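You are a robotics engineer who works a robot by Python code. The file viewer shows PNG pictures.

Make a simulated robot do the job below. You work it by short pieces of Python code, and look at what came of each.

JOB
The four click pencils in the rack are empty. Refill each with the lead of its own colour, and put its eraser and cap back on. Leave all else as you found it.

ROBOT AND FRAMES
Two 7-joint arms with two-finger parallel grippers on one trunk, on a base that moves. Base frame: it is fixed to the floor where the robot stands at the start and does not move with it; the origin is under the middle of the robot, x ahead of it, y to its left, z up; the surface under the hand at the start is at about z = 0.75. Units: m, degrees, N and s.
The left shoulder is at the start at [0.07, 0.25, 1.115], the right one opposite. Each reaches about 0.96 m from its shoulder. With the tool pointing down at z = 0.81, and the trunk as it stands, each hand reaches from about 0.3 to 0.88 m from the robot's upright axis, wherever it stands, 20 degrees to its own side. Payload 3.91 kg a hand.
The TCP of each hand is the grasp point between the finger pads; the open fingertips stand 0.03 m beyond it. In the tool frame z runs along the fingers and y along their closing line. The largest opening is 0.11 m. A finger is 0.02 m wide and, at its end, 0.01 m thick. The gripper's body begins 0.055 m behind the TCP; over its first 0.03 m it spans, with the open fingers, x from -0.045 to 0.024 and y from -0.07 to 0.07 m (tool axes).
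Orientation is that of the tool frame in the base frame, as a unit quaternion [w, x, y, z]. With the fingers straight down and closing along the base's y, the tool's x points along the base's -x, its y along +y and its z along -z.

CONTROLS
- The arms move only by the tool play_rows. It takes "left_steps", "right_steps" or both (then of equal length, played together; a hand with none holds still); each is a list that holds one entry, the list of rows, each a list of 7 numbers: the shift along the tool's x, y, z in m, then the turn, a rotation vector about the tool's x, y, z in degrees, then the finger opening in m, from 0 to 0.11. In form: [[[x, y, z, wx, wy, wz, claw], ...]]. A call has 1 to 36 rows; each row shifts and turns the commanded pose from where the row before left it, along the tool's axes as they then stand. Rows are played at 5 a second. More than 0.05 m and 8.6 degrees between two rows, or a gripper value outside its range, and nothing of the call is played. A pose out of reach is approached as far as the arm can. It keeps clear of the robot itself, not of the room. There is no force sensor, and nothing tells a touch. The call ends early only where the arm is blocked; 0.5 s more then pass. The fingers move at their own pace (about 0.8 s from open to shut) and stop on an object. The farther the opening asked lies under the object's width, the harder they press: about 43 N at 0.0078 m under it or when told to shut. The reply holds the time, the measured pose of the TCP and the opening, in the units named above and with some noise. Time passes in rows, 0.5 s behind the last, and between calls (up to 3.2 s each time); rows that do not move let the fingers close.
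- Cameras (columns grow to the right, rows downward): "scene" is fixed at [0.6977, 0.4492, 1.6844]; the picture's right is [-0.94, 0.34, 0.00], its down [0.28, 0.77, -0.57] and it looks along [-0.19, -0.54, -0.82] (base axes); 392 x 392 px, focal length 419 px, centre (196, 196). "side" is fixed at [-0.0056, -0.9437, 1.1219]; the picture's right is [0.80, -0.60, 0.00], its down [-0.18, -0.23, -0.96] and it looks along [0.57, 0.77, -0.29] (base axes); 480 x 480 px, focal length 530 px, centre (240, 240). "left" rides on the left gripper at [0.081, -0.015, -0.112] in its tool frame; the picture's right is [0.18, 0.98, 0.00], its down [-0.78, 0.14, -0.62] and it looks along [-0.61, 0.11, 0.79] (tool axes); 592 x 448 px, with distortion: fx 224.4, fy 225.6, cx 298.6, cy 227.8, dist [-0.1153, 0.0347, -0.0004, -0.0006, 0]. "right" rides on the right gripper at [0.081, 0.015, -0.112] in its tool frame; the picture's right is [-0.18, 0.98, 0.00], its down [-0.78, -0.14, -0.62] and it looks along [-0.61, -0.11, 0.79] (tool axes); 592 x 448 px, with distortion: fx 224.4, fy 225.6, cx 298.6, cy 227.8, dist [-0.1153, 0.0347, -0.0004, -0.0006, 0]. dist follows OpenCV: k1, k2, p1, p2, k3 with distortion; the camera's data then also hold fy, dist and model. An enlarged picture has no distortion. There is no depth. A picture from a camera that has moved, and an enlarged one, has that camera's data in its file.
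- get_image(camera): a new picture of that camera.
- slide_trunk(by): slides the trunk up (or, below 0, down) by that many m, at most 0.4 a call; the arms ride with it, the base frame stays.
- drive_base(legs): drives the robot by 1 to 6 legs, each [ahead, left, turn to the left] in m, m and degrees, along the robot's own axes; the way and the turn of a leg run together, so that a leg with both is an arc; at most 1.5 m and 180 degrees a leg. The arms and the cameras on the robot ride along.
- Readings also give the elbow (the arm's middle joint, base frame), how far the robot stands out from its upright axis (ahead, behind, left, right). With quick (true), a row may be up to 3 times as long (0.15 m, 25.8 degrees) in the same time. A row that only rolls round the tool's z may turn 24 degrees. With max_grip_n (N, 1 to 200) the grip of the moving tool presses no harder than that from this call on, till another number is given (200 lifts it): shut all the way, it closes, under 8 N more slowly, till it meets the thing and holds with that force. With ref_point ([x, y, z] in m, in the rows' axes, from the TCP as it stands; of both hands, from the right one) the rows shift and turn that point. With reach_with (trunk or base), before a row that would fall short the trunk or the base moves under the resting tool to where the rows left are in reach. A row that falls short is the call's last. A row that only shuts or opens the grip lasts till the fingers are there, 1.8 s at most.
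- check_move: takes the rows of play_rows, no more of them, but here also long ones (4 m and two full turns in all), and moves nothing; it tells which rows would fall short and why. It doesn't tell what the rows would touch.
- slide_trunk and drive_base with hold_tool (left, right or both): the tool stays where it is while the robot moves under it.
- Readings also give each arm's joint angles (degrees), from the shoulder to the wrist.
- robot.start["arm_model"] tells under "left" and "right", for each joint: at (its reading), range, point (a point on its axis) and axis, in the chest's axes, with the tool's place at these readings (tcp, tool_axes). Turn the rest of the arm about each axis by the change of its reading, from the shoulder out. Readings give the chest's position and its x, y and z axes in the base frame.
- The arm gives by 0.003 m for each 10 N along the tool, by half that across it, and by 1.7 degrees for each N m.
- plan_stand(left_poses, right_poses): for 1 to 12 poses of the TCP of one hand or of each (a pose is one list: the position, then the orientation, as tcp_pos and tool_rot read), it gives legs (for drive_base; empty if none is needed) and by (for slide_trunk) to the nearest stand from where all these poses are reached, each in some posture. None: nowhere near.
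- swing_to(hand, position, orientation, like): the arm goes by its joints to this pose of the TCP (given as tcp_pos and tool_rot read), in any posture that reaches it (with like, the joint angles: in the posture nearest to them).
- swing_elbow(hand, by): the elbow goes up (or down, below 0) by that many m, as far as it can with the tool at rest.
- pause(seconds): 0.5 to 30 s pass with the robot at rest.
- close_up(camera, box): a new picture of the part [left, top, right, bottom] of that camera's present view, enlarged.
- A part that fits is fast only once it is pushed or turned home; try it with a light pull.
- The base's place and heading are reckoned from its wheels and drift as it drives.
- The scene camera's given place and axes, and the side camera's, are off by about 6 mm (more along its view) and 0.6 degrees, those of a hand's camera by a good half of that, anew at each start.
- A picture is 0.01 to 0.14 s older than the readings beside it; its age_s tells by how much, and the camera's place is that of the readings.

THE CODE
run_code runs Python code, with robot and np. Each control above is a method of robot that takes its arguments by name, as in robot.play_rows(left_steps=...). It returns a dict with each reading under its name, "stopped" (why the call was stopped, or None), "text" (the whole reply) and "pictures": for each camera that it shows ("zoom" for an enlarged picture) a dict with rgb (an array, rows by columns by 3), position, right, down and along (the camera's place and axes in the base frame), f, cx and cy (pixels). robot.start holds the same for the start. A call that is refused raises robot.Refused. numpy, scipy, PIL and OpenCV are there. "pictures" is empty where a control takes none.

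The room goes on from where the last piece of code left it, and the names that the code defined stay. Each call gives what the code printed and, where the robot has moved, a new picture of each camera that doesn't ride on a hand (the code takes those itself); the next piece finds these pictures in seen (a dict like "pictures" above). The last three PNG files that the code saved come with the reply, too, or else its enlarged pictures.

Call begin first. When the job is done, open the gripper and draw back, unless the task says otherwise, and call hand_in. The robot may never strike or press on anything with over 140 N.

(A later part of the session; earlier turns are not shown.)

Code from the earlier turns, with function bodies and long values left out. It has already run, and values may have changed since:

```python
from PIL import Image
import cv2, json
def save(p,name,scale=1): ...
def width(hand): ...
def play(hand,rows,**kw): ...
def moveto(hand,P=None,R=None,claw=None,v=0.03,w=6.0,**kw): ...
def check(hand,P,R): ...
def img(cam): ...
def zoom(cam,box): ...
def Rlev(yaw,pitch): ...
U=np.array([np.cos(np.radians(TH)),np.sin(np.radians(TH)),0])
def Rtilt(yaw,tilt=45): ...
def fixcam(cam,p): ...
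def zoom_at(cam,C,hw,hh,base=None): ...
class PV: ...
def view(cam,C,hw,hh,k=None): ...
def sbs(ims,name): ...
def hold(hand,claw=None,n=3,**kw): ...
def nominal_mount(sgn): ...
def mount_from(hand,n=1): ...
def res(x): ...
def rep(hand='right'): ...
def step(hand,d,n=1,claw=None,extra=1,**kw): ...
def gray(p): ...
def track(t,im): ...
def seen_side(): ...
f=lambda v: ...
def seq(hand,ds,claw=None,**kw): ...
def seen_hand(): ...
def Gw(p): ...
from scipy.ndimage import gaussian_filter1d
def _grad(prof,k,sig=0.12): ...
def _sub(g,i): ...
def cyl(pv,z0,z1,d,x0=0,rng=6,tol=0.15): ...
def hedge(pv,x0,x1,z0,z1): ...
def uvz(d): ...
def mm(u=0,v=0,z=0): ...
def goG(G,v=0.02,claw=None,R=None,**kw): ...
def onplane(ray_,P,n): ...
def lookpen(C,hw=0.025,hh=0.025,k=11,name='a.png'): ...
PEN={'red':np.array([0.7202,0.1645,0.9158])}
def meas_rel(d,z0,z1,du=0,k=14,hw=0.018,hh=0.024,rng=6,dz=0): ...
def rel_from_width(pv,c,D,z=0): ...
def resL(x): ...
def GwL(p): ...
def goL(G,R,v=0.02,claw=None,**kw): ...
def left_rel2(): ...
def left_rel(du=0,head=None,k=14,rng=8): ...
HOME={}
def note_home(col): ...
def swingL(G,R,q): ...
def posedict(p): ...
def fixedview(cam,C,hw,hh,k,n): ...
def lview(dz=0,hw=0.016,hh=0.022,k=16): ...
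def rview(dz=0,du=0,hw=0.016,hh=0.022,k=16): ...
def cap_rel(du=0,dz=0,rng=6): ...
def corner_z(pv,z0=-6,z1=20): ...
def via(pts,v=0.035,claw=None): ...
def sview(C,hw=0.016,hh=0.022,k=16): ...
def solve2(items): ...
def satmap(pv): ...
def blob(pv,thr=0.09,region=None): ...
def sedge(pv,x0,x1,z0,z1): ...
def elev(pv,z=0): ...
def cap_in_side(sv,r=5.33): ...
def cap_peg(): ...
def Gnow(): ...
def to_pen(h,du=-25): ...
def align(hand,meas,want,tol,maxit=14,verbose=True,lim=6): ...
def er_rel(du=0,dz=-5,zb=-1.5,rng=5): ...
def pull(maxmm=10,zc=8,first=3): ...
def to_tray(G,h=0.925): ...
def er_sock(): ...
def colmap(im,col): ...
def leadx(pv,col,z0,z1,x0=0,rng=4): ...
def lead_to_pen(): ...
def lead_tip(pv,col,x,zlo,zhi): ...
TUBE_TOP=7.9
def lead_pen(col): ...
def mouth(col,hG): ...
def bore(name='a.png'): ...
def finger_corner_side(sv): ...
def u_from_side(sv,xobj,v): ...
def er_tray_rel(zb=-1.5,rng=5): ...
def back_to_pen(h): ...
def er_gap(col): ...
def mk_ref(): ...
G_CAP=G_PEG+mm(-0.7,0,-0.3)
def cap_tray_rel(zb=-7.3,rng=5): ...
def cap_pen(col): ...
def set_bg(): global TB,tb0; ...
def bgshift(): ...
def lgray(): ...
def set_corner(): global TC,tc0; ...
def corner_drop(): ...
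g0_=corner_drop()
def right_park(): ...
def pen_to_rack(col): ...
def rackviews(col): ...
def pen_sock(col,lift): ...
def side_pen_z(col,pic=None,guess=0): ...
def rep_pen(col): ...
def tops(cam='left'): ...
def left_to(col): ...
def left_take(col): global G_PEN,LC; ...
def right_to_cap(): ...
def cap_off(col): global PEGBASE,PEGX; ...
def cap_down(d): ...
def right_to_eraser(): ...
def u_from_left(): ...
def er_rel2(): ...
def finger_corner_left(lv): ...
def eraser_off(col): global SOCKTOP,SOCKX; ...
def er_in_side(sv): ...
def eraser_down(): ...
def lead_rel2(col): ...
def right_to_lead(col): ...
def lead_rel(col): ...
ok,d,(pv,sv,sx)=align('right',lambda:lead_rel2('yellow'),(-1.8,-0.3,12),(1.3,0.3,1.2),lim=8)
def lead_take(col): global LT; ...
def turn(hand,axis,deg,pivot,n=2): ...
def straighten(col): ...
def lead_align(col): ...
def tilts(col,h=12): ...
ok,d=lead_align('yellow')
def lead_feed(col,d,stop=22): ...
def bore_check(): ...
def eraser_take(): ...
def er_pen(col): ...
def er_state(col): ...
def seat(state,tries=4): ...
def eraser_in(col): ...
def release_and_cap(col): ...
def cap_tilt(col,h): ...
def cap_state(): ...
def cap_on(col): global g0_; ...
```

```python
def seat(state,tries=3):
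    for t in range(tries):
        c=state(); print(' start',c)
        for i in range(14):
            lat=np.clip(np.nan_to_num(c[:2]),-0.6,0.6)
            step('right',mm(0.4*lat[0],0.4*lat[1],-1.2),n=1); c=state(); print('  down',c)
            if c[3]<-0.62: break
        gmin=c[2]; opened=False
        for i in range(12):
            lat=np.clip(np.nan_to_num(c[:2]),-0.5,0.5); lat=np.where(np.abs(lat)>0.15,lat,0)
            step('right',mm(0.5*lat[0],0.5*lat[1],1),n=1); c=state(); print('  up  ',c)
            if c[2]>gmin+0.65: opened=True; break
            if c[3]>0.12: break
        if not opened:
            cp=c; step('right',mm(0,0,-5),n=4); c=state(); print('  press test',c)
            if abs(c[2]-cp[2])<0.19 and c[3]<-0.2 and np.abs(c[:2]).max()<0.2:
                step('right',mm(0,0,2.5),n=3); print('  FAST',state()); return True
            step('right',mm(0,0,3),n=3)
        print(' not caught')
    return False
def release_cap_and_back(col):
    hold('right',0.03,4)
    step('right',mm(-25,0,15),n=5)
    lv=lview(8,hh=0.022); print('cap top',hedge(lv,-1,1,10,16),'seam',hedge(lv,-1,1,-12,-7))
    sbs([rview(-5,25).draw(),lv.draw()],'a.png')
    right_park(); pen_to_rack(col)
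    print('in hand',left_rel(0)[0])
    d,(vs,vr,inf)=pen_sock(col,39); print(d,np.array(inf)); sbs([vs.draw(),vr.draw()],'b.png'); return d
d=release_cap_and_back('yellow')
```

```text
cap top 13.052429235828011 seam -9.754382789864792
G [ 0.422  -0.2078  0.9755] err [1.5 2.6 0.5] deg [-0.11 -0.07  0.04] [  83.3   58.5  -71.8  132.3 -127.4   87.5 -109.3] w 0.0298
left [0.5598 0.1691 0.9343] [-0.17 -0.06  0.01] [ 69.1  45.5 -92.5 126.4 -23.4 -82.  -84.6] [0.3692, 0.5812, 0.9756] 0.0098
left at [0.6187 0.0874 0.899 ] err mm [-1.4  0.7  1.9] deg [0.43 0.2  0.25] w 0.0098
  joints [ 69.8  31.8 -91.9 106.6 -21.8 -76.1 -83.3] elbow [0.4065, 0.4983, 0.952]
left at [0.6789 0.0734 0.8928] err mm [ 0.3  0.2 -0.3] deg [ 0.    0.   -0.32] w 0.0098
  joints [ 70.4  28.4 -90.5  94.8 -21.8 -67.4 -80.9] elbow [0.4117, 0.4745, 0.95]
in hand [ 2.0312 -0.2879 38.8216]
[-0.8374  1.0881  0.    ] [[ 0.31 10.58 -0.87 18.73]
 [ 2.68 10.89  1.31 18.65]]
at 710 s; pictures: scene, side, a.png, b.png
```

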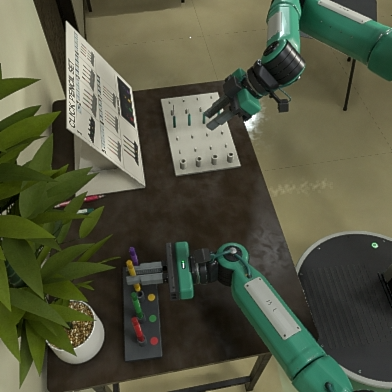

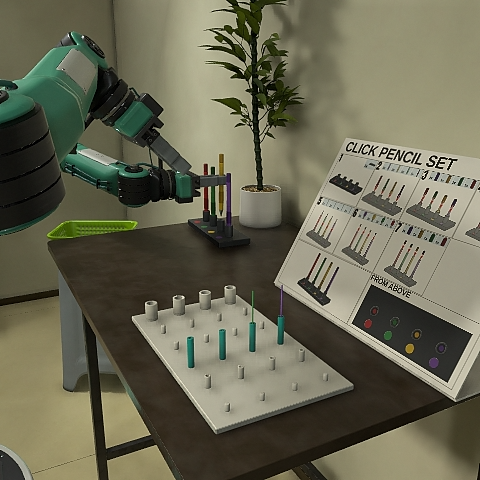

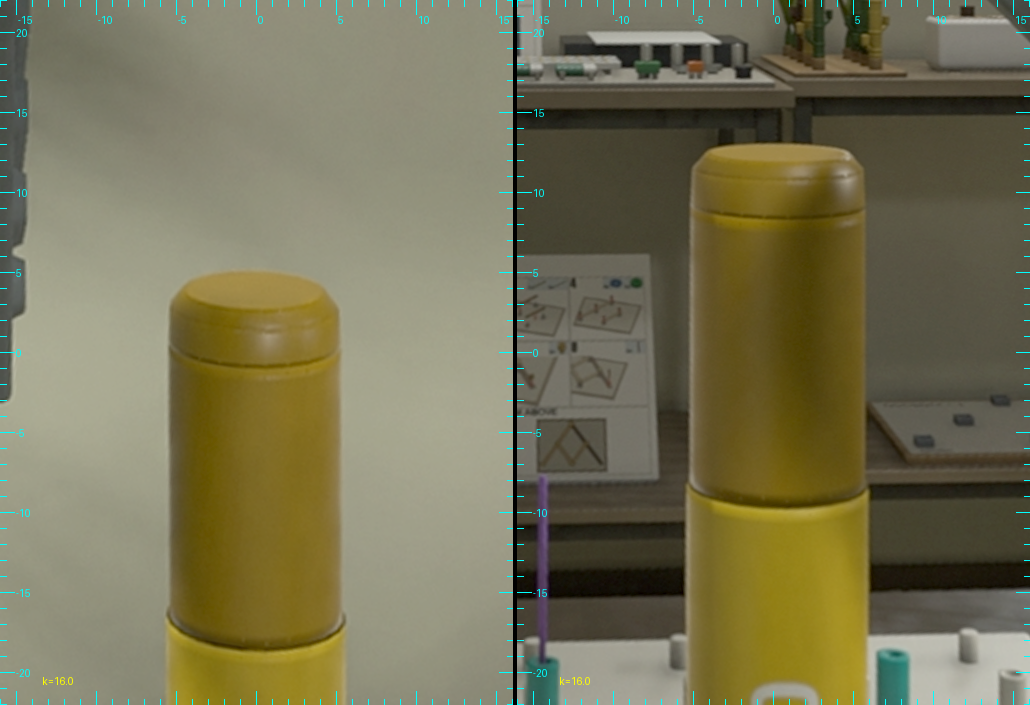

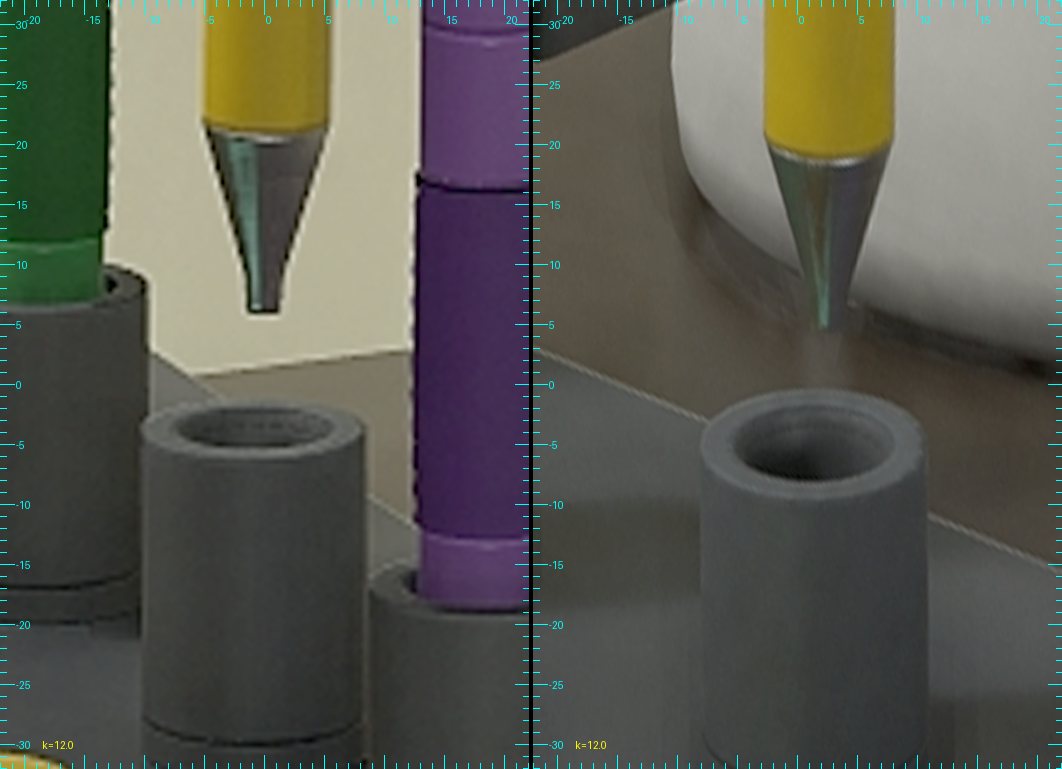

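```python
def side_top(col,pic=None,guess=0):
    Cs=np.array([*PEN[col][:2],0.917])+mm(-4,0,guess)
    pv=PV(pic,Cs,0.012,0.016,16) if pic is not None else view('side',Cs,0.012,0.016,16)
    x=cyl(pv,-12,-7,10.5,rng=4,tol=0.08)[0]; m=np.abs(pv.xs-x)<2; prof=pv.im[:,m].astype(float).mean(1); g=_grad(prof,pv.k)
    idx=np.where((pv.zs<5)&(pv.zs>-5))[0]; i=idx[np.argmax(g[idx])]
    return pv.zs[0]-_sub(g,i)/pv.k+guess,x
def pen_down(col,d):
    zh,xh=side_top(col,HOME[col]['side']); z_,x_=side_top(col,guess=38); lift=z_-zh; print('home',zh,xh,'lift',lift); assert 33<lift<44
    step('left',mm(d[0],d[1],20-lift),n=9)
    ok,d,(vs,vr,inf)=align('left',lambda:pen_sock(col,20),(0,0,0),(0.65,0.65,1)); print(np.array(inf)); assert ok
    z_,x_=side_top(col,guess=20); step('left',mm(0.4*d[0],0.4*d[1],8-(z_-zh)),n=8)
    z_,x_=side_top(col,guess=8); print(z_-zh,x_-xh); assert z_-zh<10.5
    step('left',mm(0,0,-(z_-zh)),n=7)
    def rp():
        z_,x_=side_top(col); print('  dz',round(z_-zh,2),'dx',round(x_-xh,2)); return z_-zh
    rp(); step('left',mm(0,0,-2.5),n=3); assert rp()<0.5
    step('left',mm(0,0,1),n=1); rp(); step('left',mm(0,0,1),n=1); rp()
    hold('left',0.032,5); rp()
    step('left',mm(-45,0,0),n=6); rp()
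    save(zoom('side',(160,160,250,250)),'a.png',1.5)
pen_down('yellow',d); print(tops('side'))
ok,pv=left_to('green'); print(ok)
sbs([pv.draw([(0,0)]),Image.fromarray(zoom('side',(160,160,250,250))['rgb'])],'b.png')
```

```text
home -0.3664350400952259 -0.37283151382566615 lift 37.02428158371684
0 [-0.27  0.54  0.  ]
[[-0.44 10.61 -0.89 18.77]
 [ 1.88 10.82  1.29 18.65]]
8.025307955435533 1.9859028103245784
  dz 0.26 dx 1.61
  dz 1.4 dx 0.93
Traceback (most recent call last):
  File "code104", line 22, in <module>
    pen_down('yellow',d); print(tops('side'))
    ~~~~~~~~^^^^^^^^^^^^
  File "code104", line 17, in pen_down
    rp(); step('left',mm(0,0,-2.5),n=3); assert rp()<0.5
                                                ^^^^^^^^
AssertionError
at 717 s; pictures: scene, side, 1923_zoom.png, 1926_zoom.png, 1929_zoom.png
```

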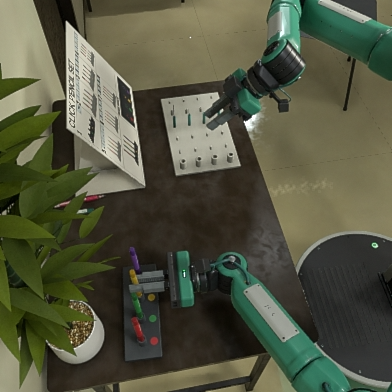

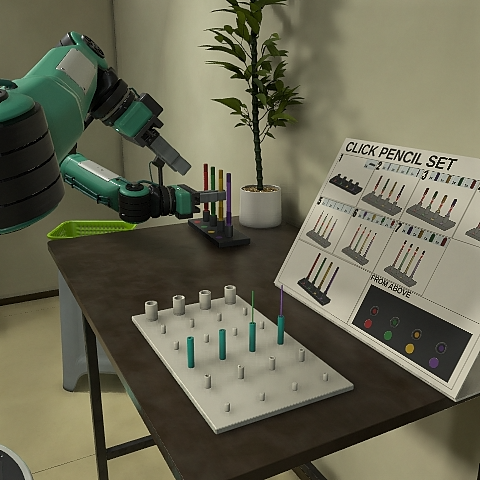

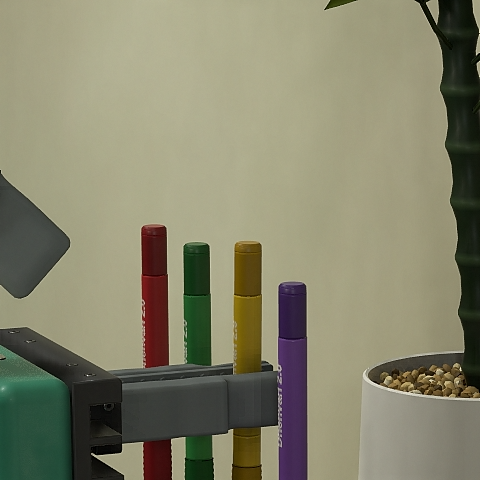

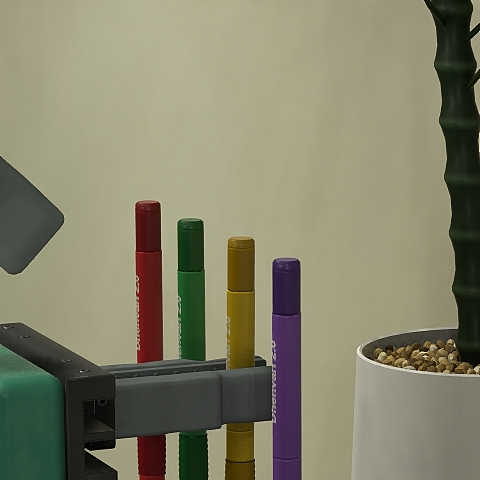

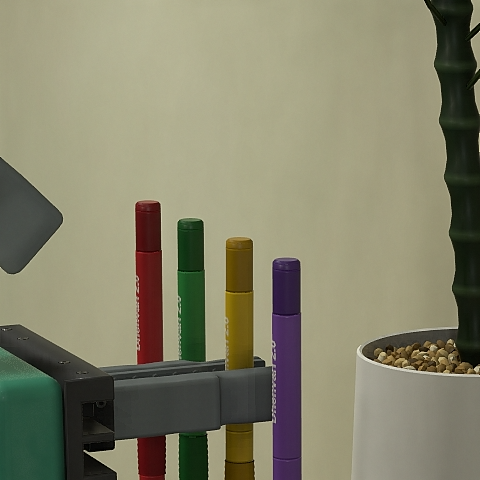

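```python
def side_top(col,pic=None,guess=0,ret=False):
    Cs=np.array([*PEN[col][:2],0.917])+mm(-4,0,guess)
    pv=PV(pic,Cs,0.012,0.03,14) if pic is not None else view('side',Cs,0.012,0.03,14)
    x=cyl(pv,-12,-7,10.5,rng=4,tol=0.08)[0]; m=np.abs(pv.xs-x)<2
    prof=gaussian_filter1d(pv.im[:,m,2 if col!='purple' else 1].astype(float).mean(1),1.5)
    hi=np.median(prof[(pv.zs>5.5)&(pv.zs<8)]); lo=np.median(prof[(pv.zs>-9)&(pv.zs<-6)]); thr=0.65*hi+0.35*lo
    idx=np.where(pv.zs<5.5)[0]; i=idx[np.argmax(prof[idx]<thr)]; z=pv.zs[i]+(thr-prof[i])/(prof[i-1]-prof[i])/pv.k
    return (z+guess,x,pv) if ret else (z+guess,x)
a=side_top('yellow',HOME['yellow']['side'],ret=True); b=side_top('yellow',ret=True); print(a[:2],b[:2])
vs,vr=rackviews('yellow'); sbs([a[2].draw(),b[2].draw(),vs.draw()],'a.png')
```

```text
(np.float64(0.8986247089556749), np.float64(-0.37238374324662793)) (np.float64(0.9585970868001131), np.float64(0.5554839294109737))
at 717 s; pictures: a.png
```

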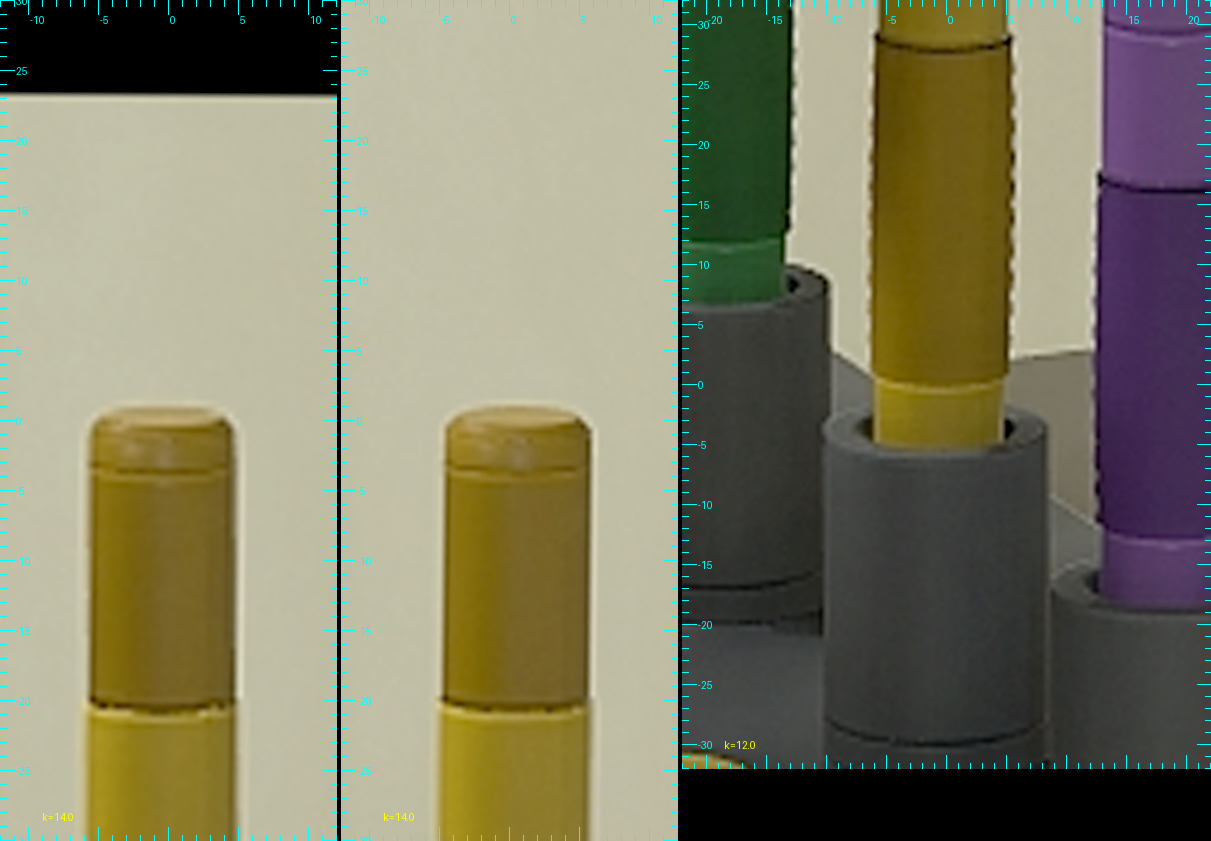

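```python
def pen_release(col):
    zh,xh=side_top(col,HOME[col]['side'])
    def rp():
        z_,x_=side_top(col); print('  dz',round(z_-zh,2),'dx',round(x_-xh,2)); return z_-zh
    step('left',mm(0,0,1),n=1); rp(); step('left',mm(0,0,1),n=1); rp()
    hold('left',0.032,5); rp()
    step('left',mm(-45,0,0),n=6); rp()
    save(zoom('side',(160,160,250,250)),'a.png',1.5)
def pen_down(col,d):
    zh,xh=side_top(col,HOME[col]['side']); z_,x_=side_top(col,guess=38); lift=z_-zh; print('home',zh,xh,'lift',lift); assert 33<lift<44
    step('left',mm(d[0],d[1],20-lift),n=9)
    ok,d,(vs,vr,inf)=align('left',lambda:pen_sock(col,20),(0,0,0),(0.65,0.65,1)); print(np.array(inf)); assert ok
    z_,x_=side_top(col,guess=20); step('left',mm(0.4*d[0],0.4*d[1],8-(z_-zh)),n=8)
    z_,x_=side_top(col,guess=8); print(z_-zh,x_-xh); assert z_-zh<10.5
    step('left',mm(0,0,-(z_-zh)),n=7)
    def rp():
        z_,x_=side_top(col); print('  dz',round(z_-zh,2),'dx',round(x_-xh,2)); return z_-zh
    rp(); step('left',mm(0,0,-2.5),n=3); assert rp()<0.5
    pen_release(col)
pen_release('yellow'); print(tops('side'))
ok,pv=left_to('green'); print(ok)
sbs([pv.draw([(0,0)]),Image.fromarray(zoom('side',(160,160,250,250))['rgb'])],'b.png')
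```

```text
dz 0.11 dx 0.89
  dz 0.13 dx 0.93
  dz -0.1 dx -0.27
  dz -0.12 dx -0.27
{'red': (np.float64(-4.09), np.float64(-4.4), 'tilt deg', np.float64(0.34)), 'green': (np.float64(-4.23), np.float64(-4.39), 'tilt deg', np.float64(0.17)), 'yellow': (np.float64(-4.39), np.float64(-4.52), 'tilt deg', np.float64(0.15)), 'purple': (np.float64(-4.01), np.float64(-4.16), 'tilt deg', np.float64(0.16))}
left at [0.6489 0.1285 0.8564] err mm [-1.9 -2.2  0.4] deg [-0.33 -0.04 -0.32] w 0.0319
  joints [ 66.3  36.2 -92.7 102.1 -27.6 -68.5 -76.8] elbow [0.3877, 0.5262, 0.9438]
[43.0014  2.1677 36.8743]
0 [-1.24 -0.07 38.59]
True
at 725 s; pictures: scene, side, a.png, b.png
```

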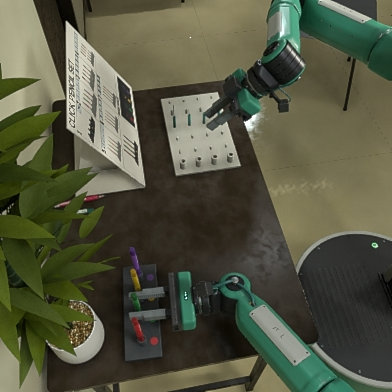

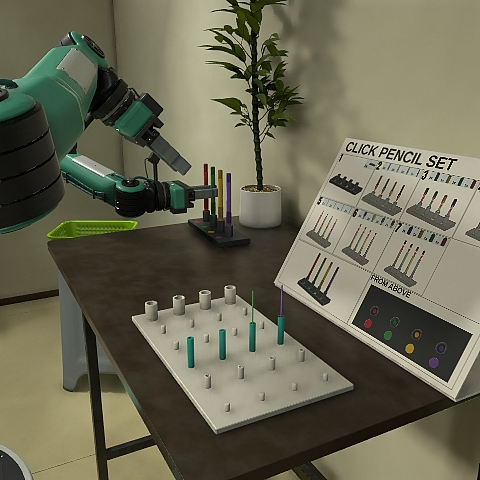

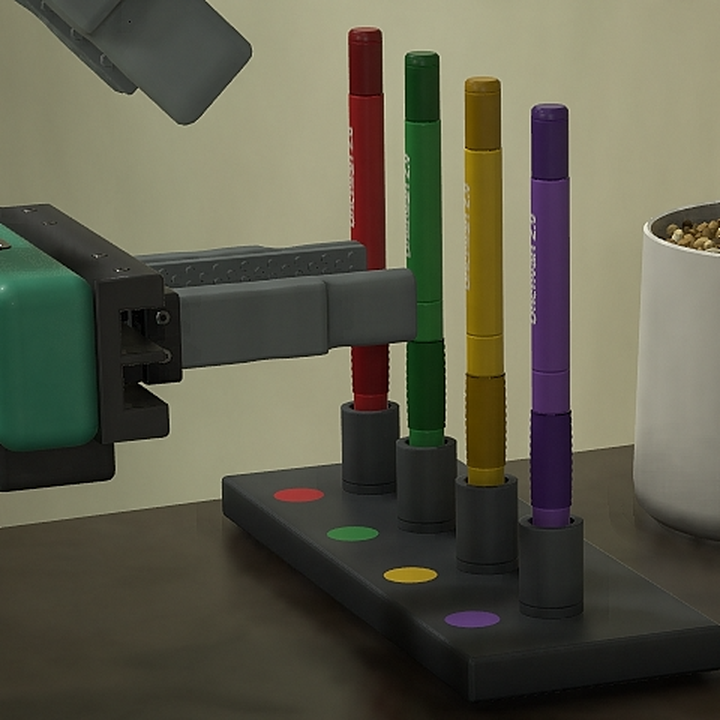

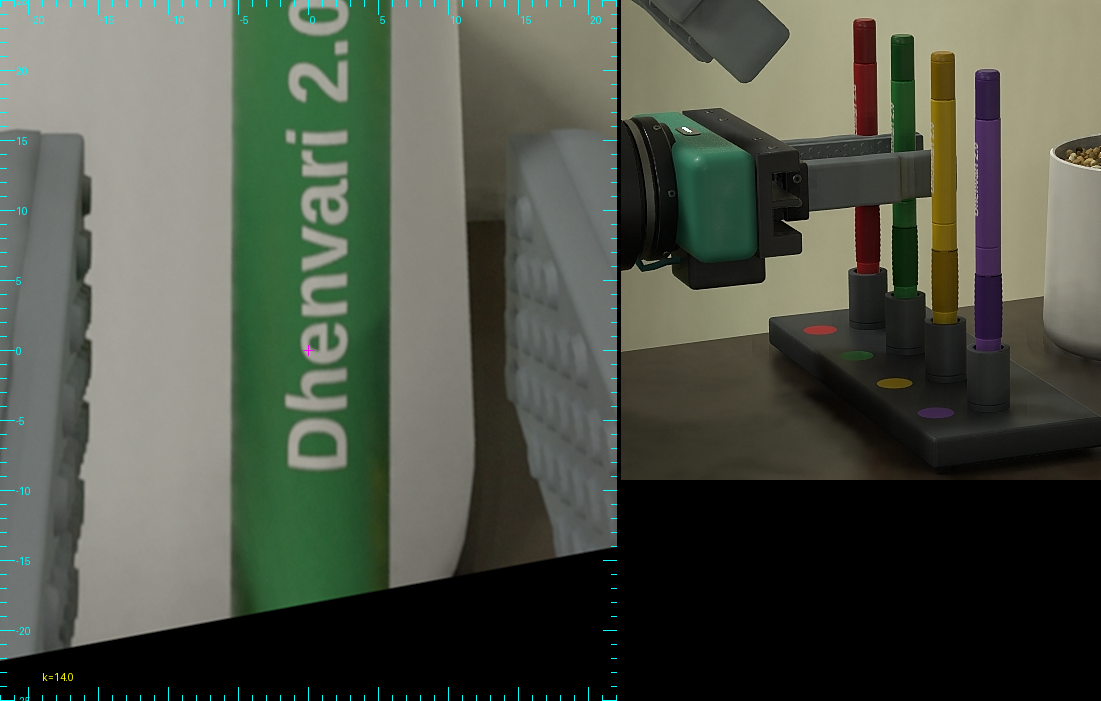

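```python
left_take('green')
ok,d,pv=right_to_cap(); u,lv,cc=u_from_left(); print(ok,'u by left view',u)
sbs([pv.draw([(0,0)]),lv.draw([cc])],'b.png')
```

```text
width 0.0098
in hand [-1.1948 -0.1284 38.3451]
left at [0.6277 0.1362 0.9013] err mm [-0.8 -0.8  0.7] deg [ 0.24 -0.03 -0.24] w 0.0098
  joints [ 69.9  39.  -92.1 109.6 -22.7 -71.9 -81.3] elbow [0.3874, 0.5425, 0.9627]
left at [0.5449 0.1744 0.9349] err mm [ 0.5  0.8 -0.1] deg [-0.09 -0.07  0.25] w 0.0098
  joints [ 69.5  45.8 -91.9 126.9 -22.4 -81.8 -85.3] elbow [0.3687, 0.585, 0.9745]
left [ 0.5102 -0.0297  0.9205] [-0.02  0.29 -0.03] [  72.2   33.8  -86.9   90.2   -4.5   34.2 -102.3] [0.4064, 0.5092, 0.9743] 0.0098
G [ 0.457  -0.0705  0.9889] err [-1.8 -1.6 -0.6] deg [-0.11 -0.07  0.04] [  88.2   34.1  -74.9  125.5 -129.1  100.5  -97.2] w 0.0298
G [ 0.4878 -0.023   0.9686] err [2.5 1.6 1.1] deg [0.16 0.01 0.01] [  87.2   26.3  -78.1  119.3 -132.9   99.8  -94.9] w 0.0298
[26.212   1.9129 -5.9538]
0 [-0.86  1.56 -7.69]
1 [-1.    0.77 -6.68]
2 [-1.03  0.69 -6.74]
3 [-0.38 -0.84 -7.79]
4 [-1.34 -0.25 -7.81]
True u by left view -2.2060469158437446
at 745 s; pictures: scene, side, a.png, b.png
```

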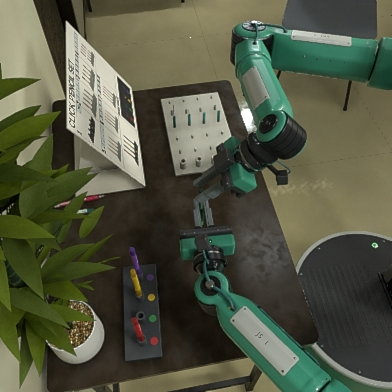

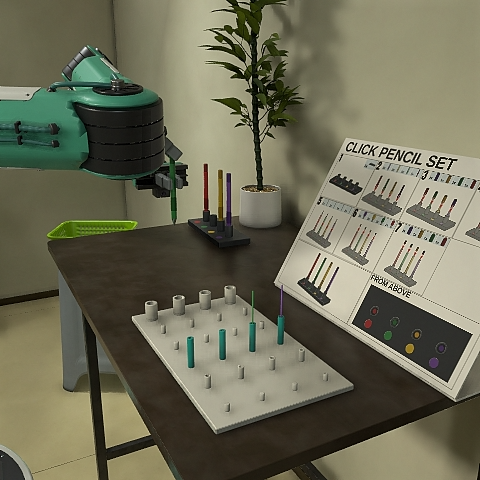

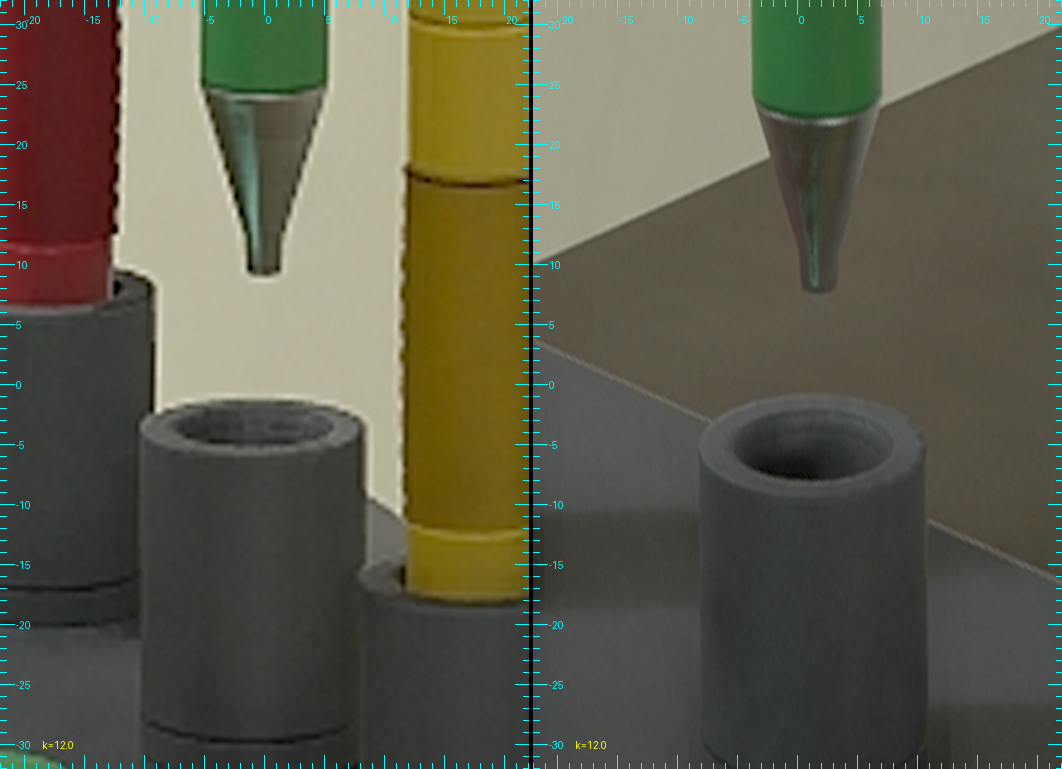

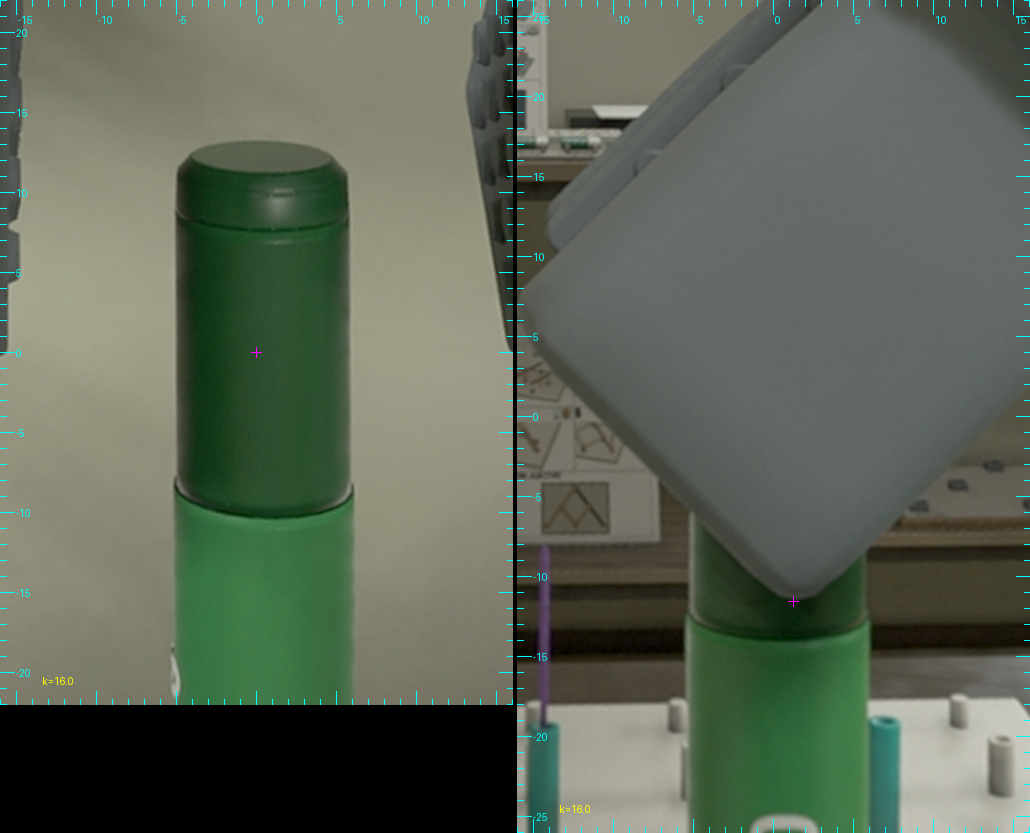

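```python
ok,d=cap_off('green'); print(ok)
```

```text
width 0.0097
pulled 4 change 24.6 0.0097
G [ 0.294  -0.5162  0.9231] err [-2.1  1.5 -1.9] deg [ 0.13 -0.25  0.01] [  74.9  104.1  -75.7  118.5 -102.4   44.8 -158. ] w 0.0097
G [ 0.297  -0.5192  0.7927] err [ 1.5 -0.7 -0.8] deg [-0.38 -0.19  0.05] [  67.   100.   -88.5  115.5 -122.9   28.  -143.6] w 0.0097
peg (np.float64(-2.442779161676537), np.float64(6.2909166665445735), np.float64(141.75501687997973)) -21.113120064249987
[ -2.2143   1.4443 -24.786 ] (np.float64(-0.771346768145829), np.float64(6.195978023984539), np.float64(49.54355973507877))
0 [ -1.06   0.1  -15.93]
1 [  0.31   0.81 -12.52]
2 [ -0.39  -0.39 -13.5 ]
True
at 762 s; pictures: scene, side, a.png, b.png
```

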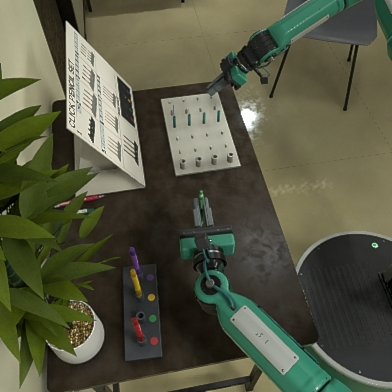

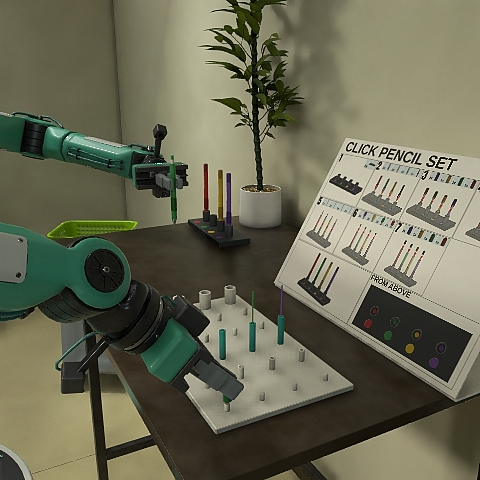

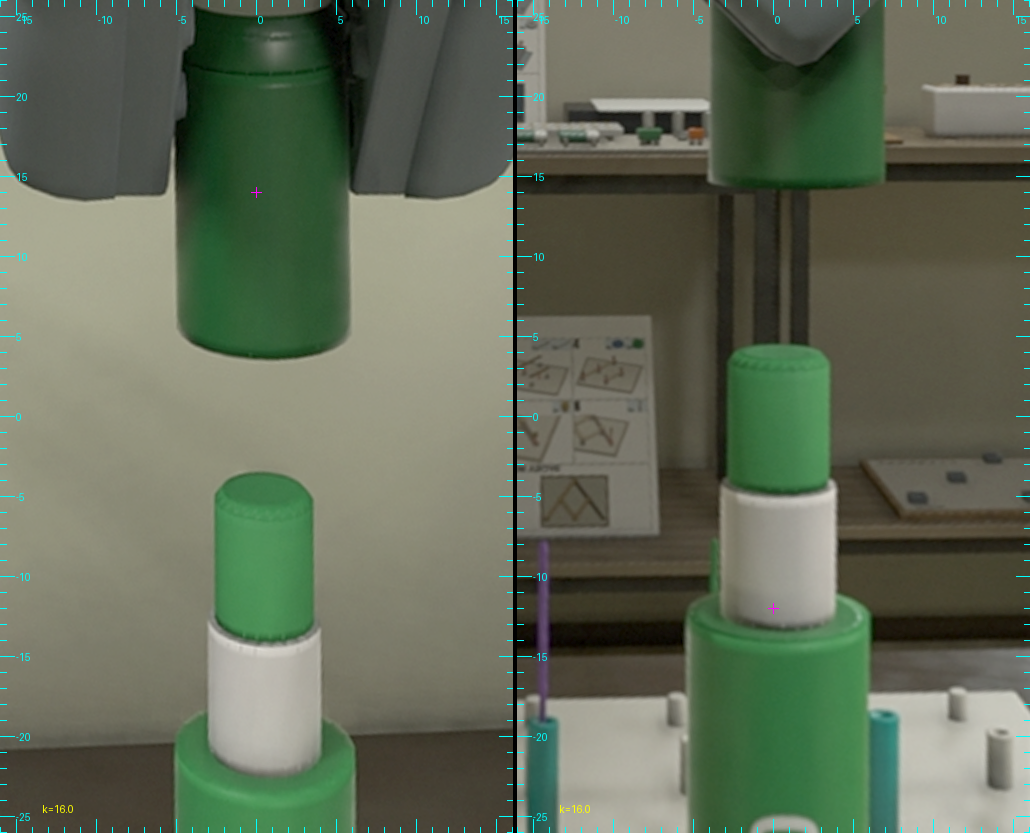

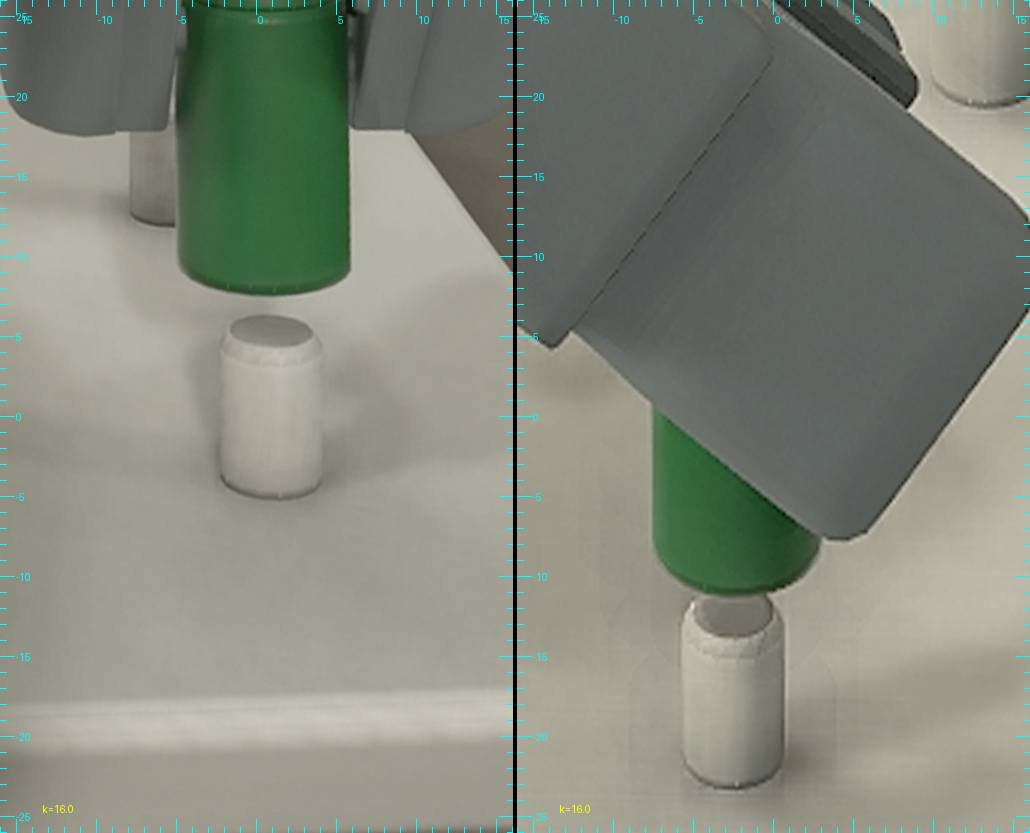

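```python
def right_to_eraser():
    to_pen(20,-15)
    d,pv=er_rel(15,-15,-12); print(d)
    assert abs(d[0]-15)<7 and abs(d[1])<5 and abs(d[2]+12)<4
    step('right',mm(d[0]-0.5,d[1],d[2]+2),n=8)
    ok,d,(pv,lv,cc)=align('right',er_rel2,(-1.5,-0.25,-1.7),(1.0,0.3,0.5))
    sbs([pv.draw([(0,5)]),lv.draw([cc])],'b.png'); return ok
cap_down(d); ok=right_to_eraser(); print(ok)
```

```text
0.3858686083820988 5.937467538021604
-0.26395212734013107 0.7490492738590824
G [ 0.4943 -0.0591  0.9945] err [ 2.  -2.1  2. ] deg [0.16 0.01 0.01] [  87.    30.2  -72.9  118.7 -130.8   99.8 -101. ] w 0.0256
G [ 0.4988 -0.0259  0.9797] err [-1.1  1.3  0.2] deg [0.16 0.01 0.01] [  86.3   25.5  -75.2  117.  -133.2  100.5  -98.1] w 0.0256
[ 14.4719   0.857  -10.0796]
0 [-1.7   2.03 -2.87]
1 [-1.51  0.54 -1.76]
2 [-1.86  0.03 -1.39]
True
at 778 s; pictures: scene, side, a.png, b.png
```

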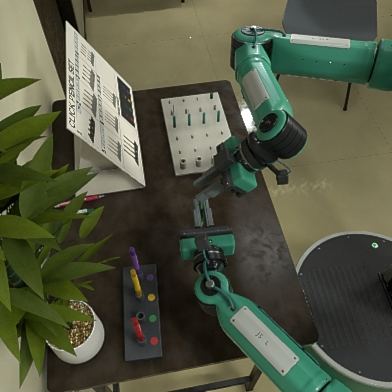

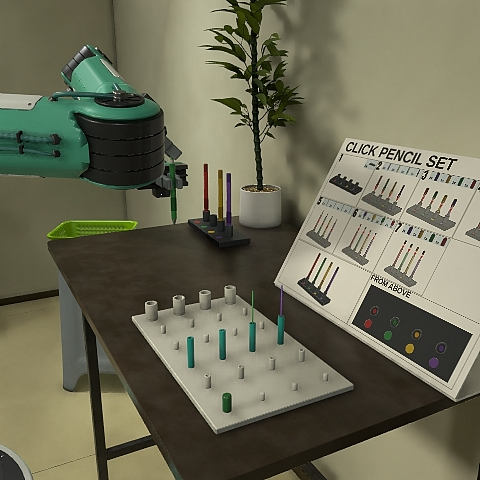

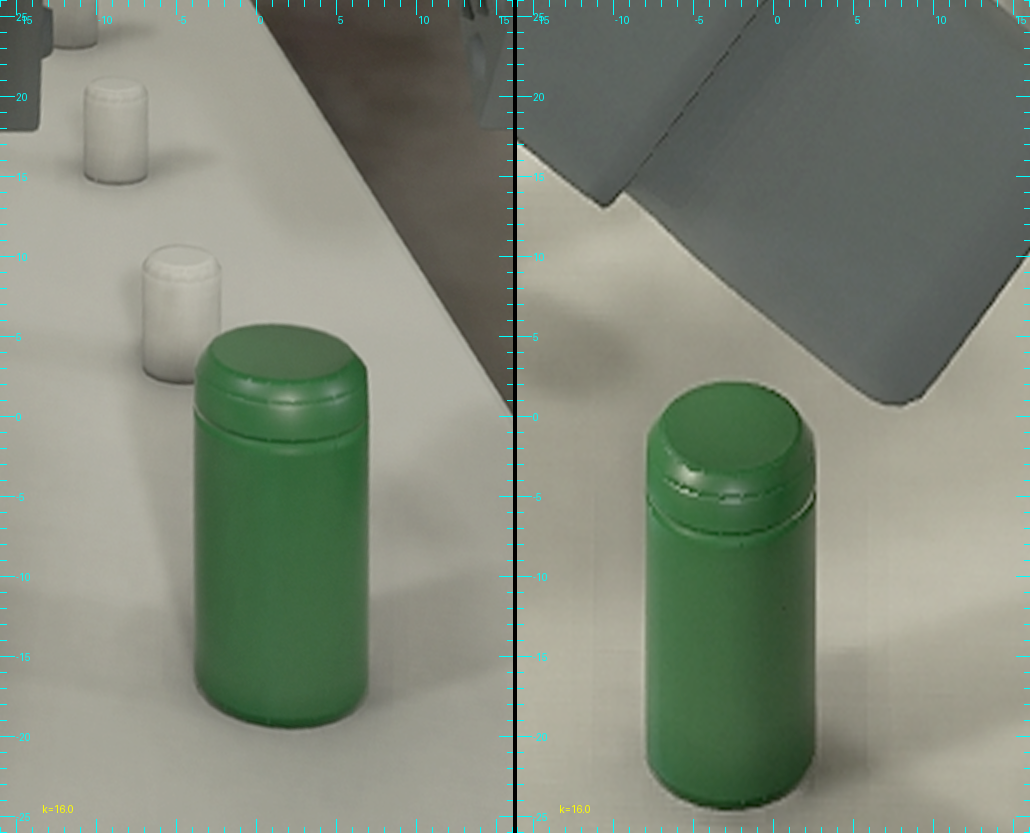

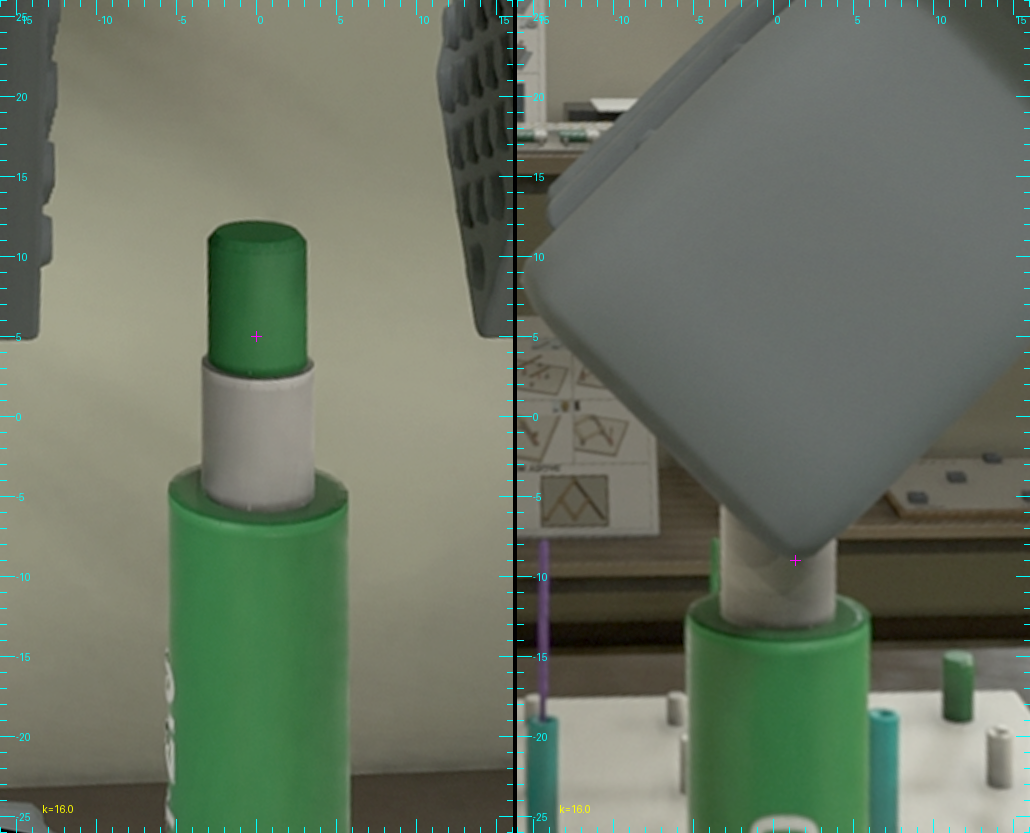

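```python
ok,d=eraser_off('green'); print(ok)
```

```text
width 0.0046
pulled 3 change 4.6 0.0046
pulled 5 change 20.5 0.0046
G [ 0.306  -0.4682  0.927 ] err [ 2.7 -2.8  2. ] deg [-0.3  -0.05  0.2 ] [  68.8  102.   -69.5  124.9 -110.2   47.2 -146.4] w 0.0046
G [ 0.3049 -0.4622  0.8033] err [0.3 2.8 0.3] deg [ 0.21 -0.1   0.17] [  60.3   98.3  -82.1  122.9 -134.5   32.9 -128.9] w 0.0046
socket (np.float64(-2.221389800250451), np.float64(7.945500126951952), np.float64(172.0386629334204)) -6.848346601634434
[ -1.1315  -1.2678 -25.9946] (np.float64(1.8222262564142433), np.float64(7.847440057724031), np.float64(72.5203797612774)) 0.4201499864526248
0 [  0.79   0.   -10.82]
1 [ -0.26  -0.13 -10.69]
True
at 794 s; pictures: scene, side, a.png, b.png
```

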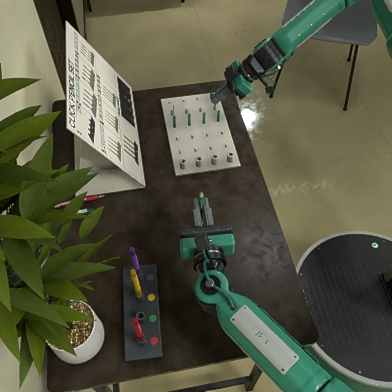

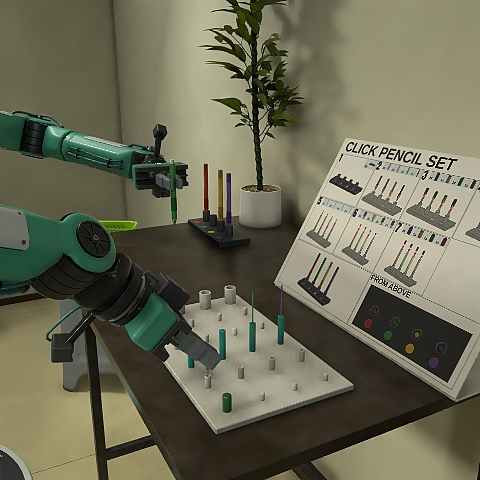

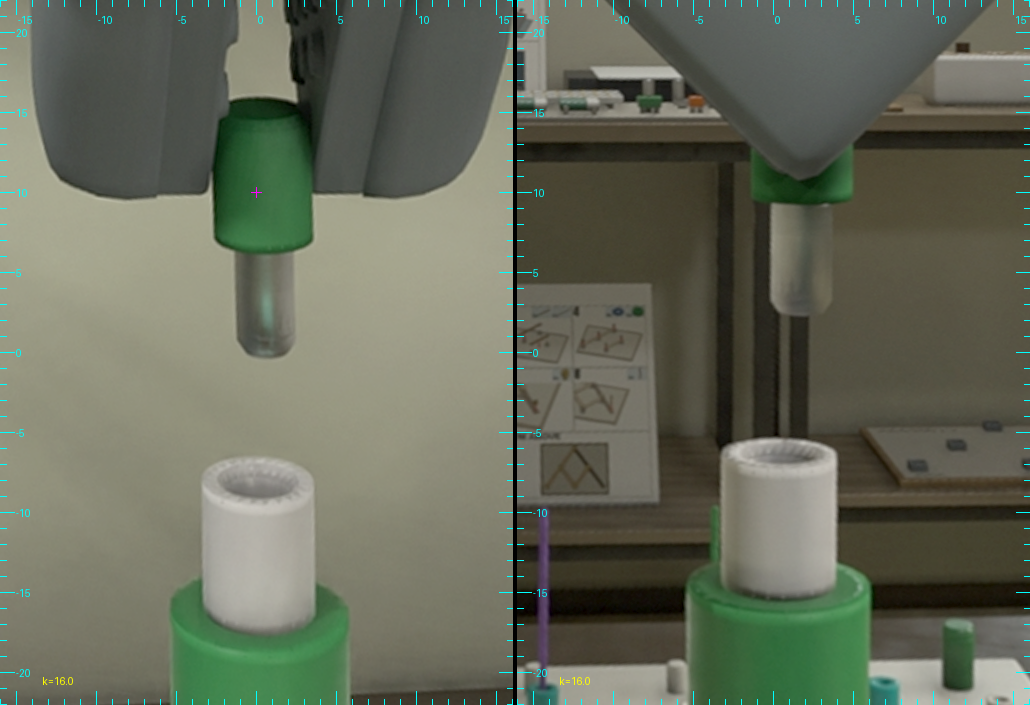

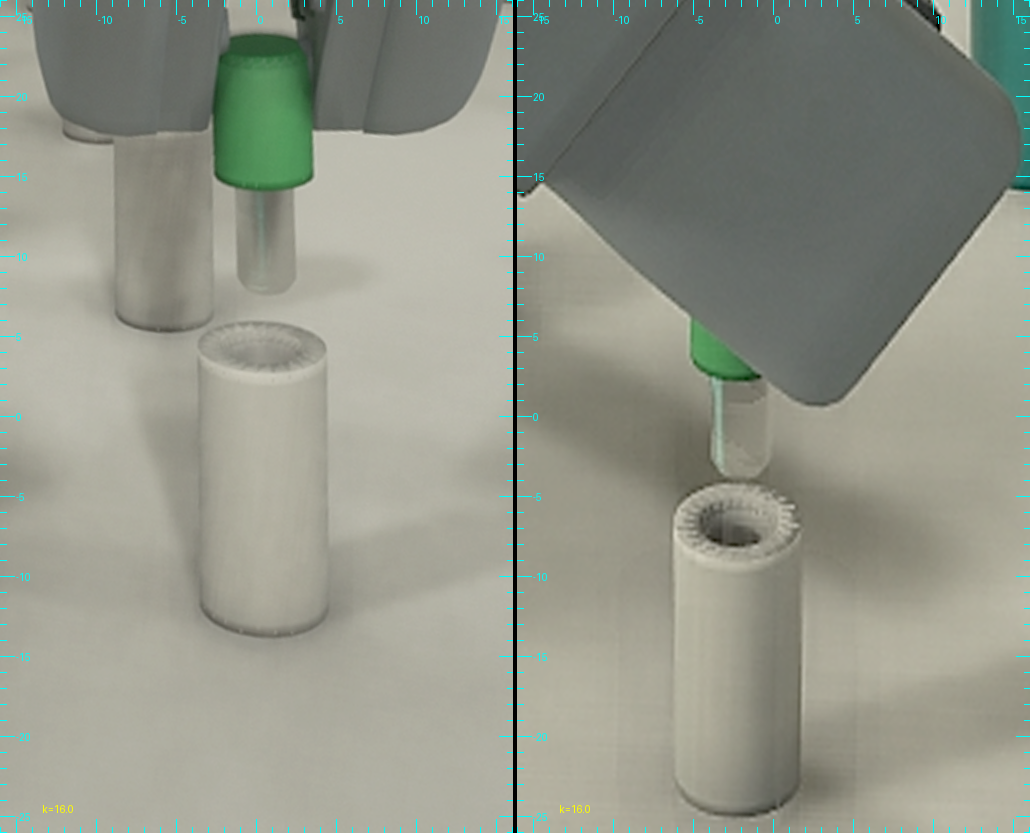

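```python
eraser_down(); ok=right_to_lead('green'); print(ok)
```

```text
[ -0.2558  -0.1305 -10.6947]
[-0.9381  0.0046 -2.2984]
G [ 0.3062 -0.4634  0.8769] err [ 1.4 -0.3  1.9] deg [-0.08  0.19  0.04] [  62.8  101.6  -72.1  125.4 -118.2   41.1 -140.4] w 0.0198
G [ 0.3716 -0.421   0.8749] err [-0.7 -1.2 -0.1] deg [-0.25 -0.05  0.1 ] [  63.3   89.   -69.   123.6 -125.8   50.7 -132. ] w 0.0198
G [ 0.3812 -0.4218  0.8389] err [ 0.8  0.2 -0.1] deg [-0.25 -0.05  0.1 ] [  60.1   86.8  -70.9  121.4 -131.2   47.6 -129. ] w 0.0198
lead x -1.2456792169517197
0 [ 0.21 -0.47 11.69]
1 [-0.34 -0.69 11.69]
2 [-0.54 -0.58 11.69]
True
at 807 s; pictures: scene, side, a.png, b.png
```

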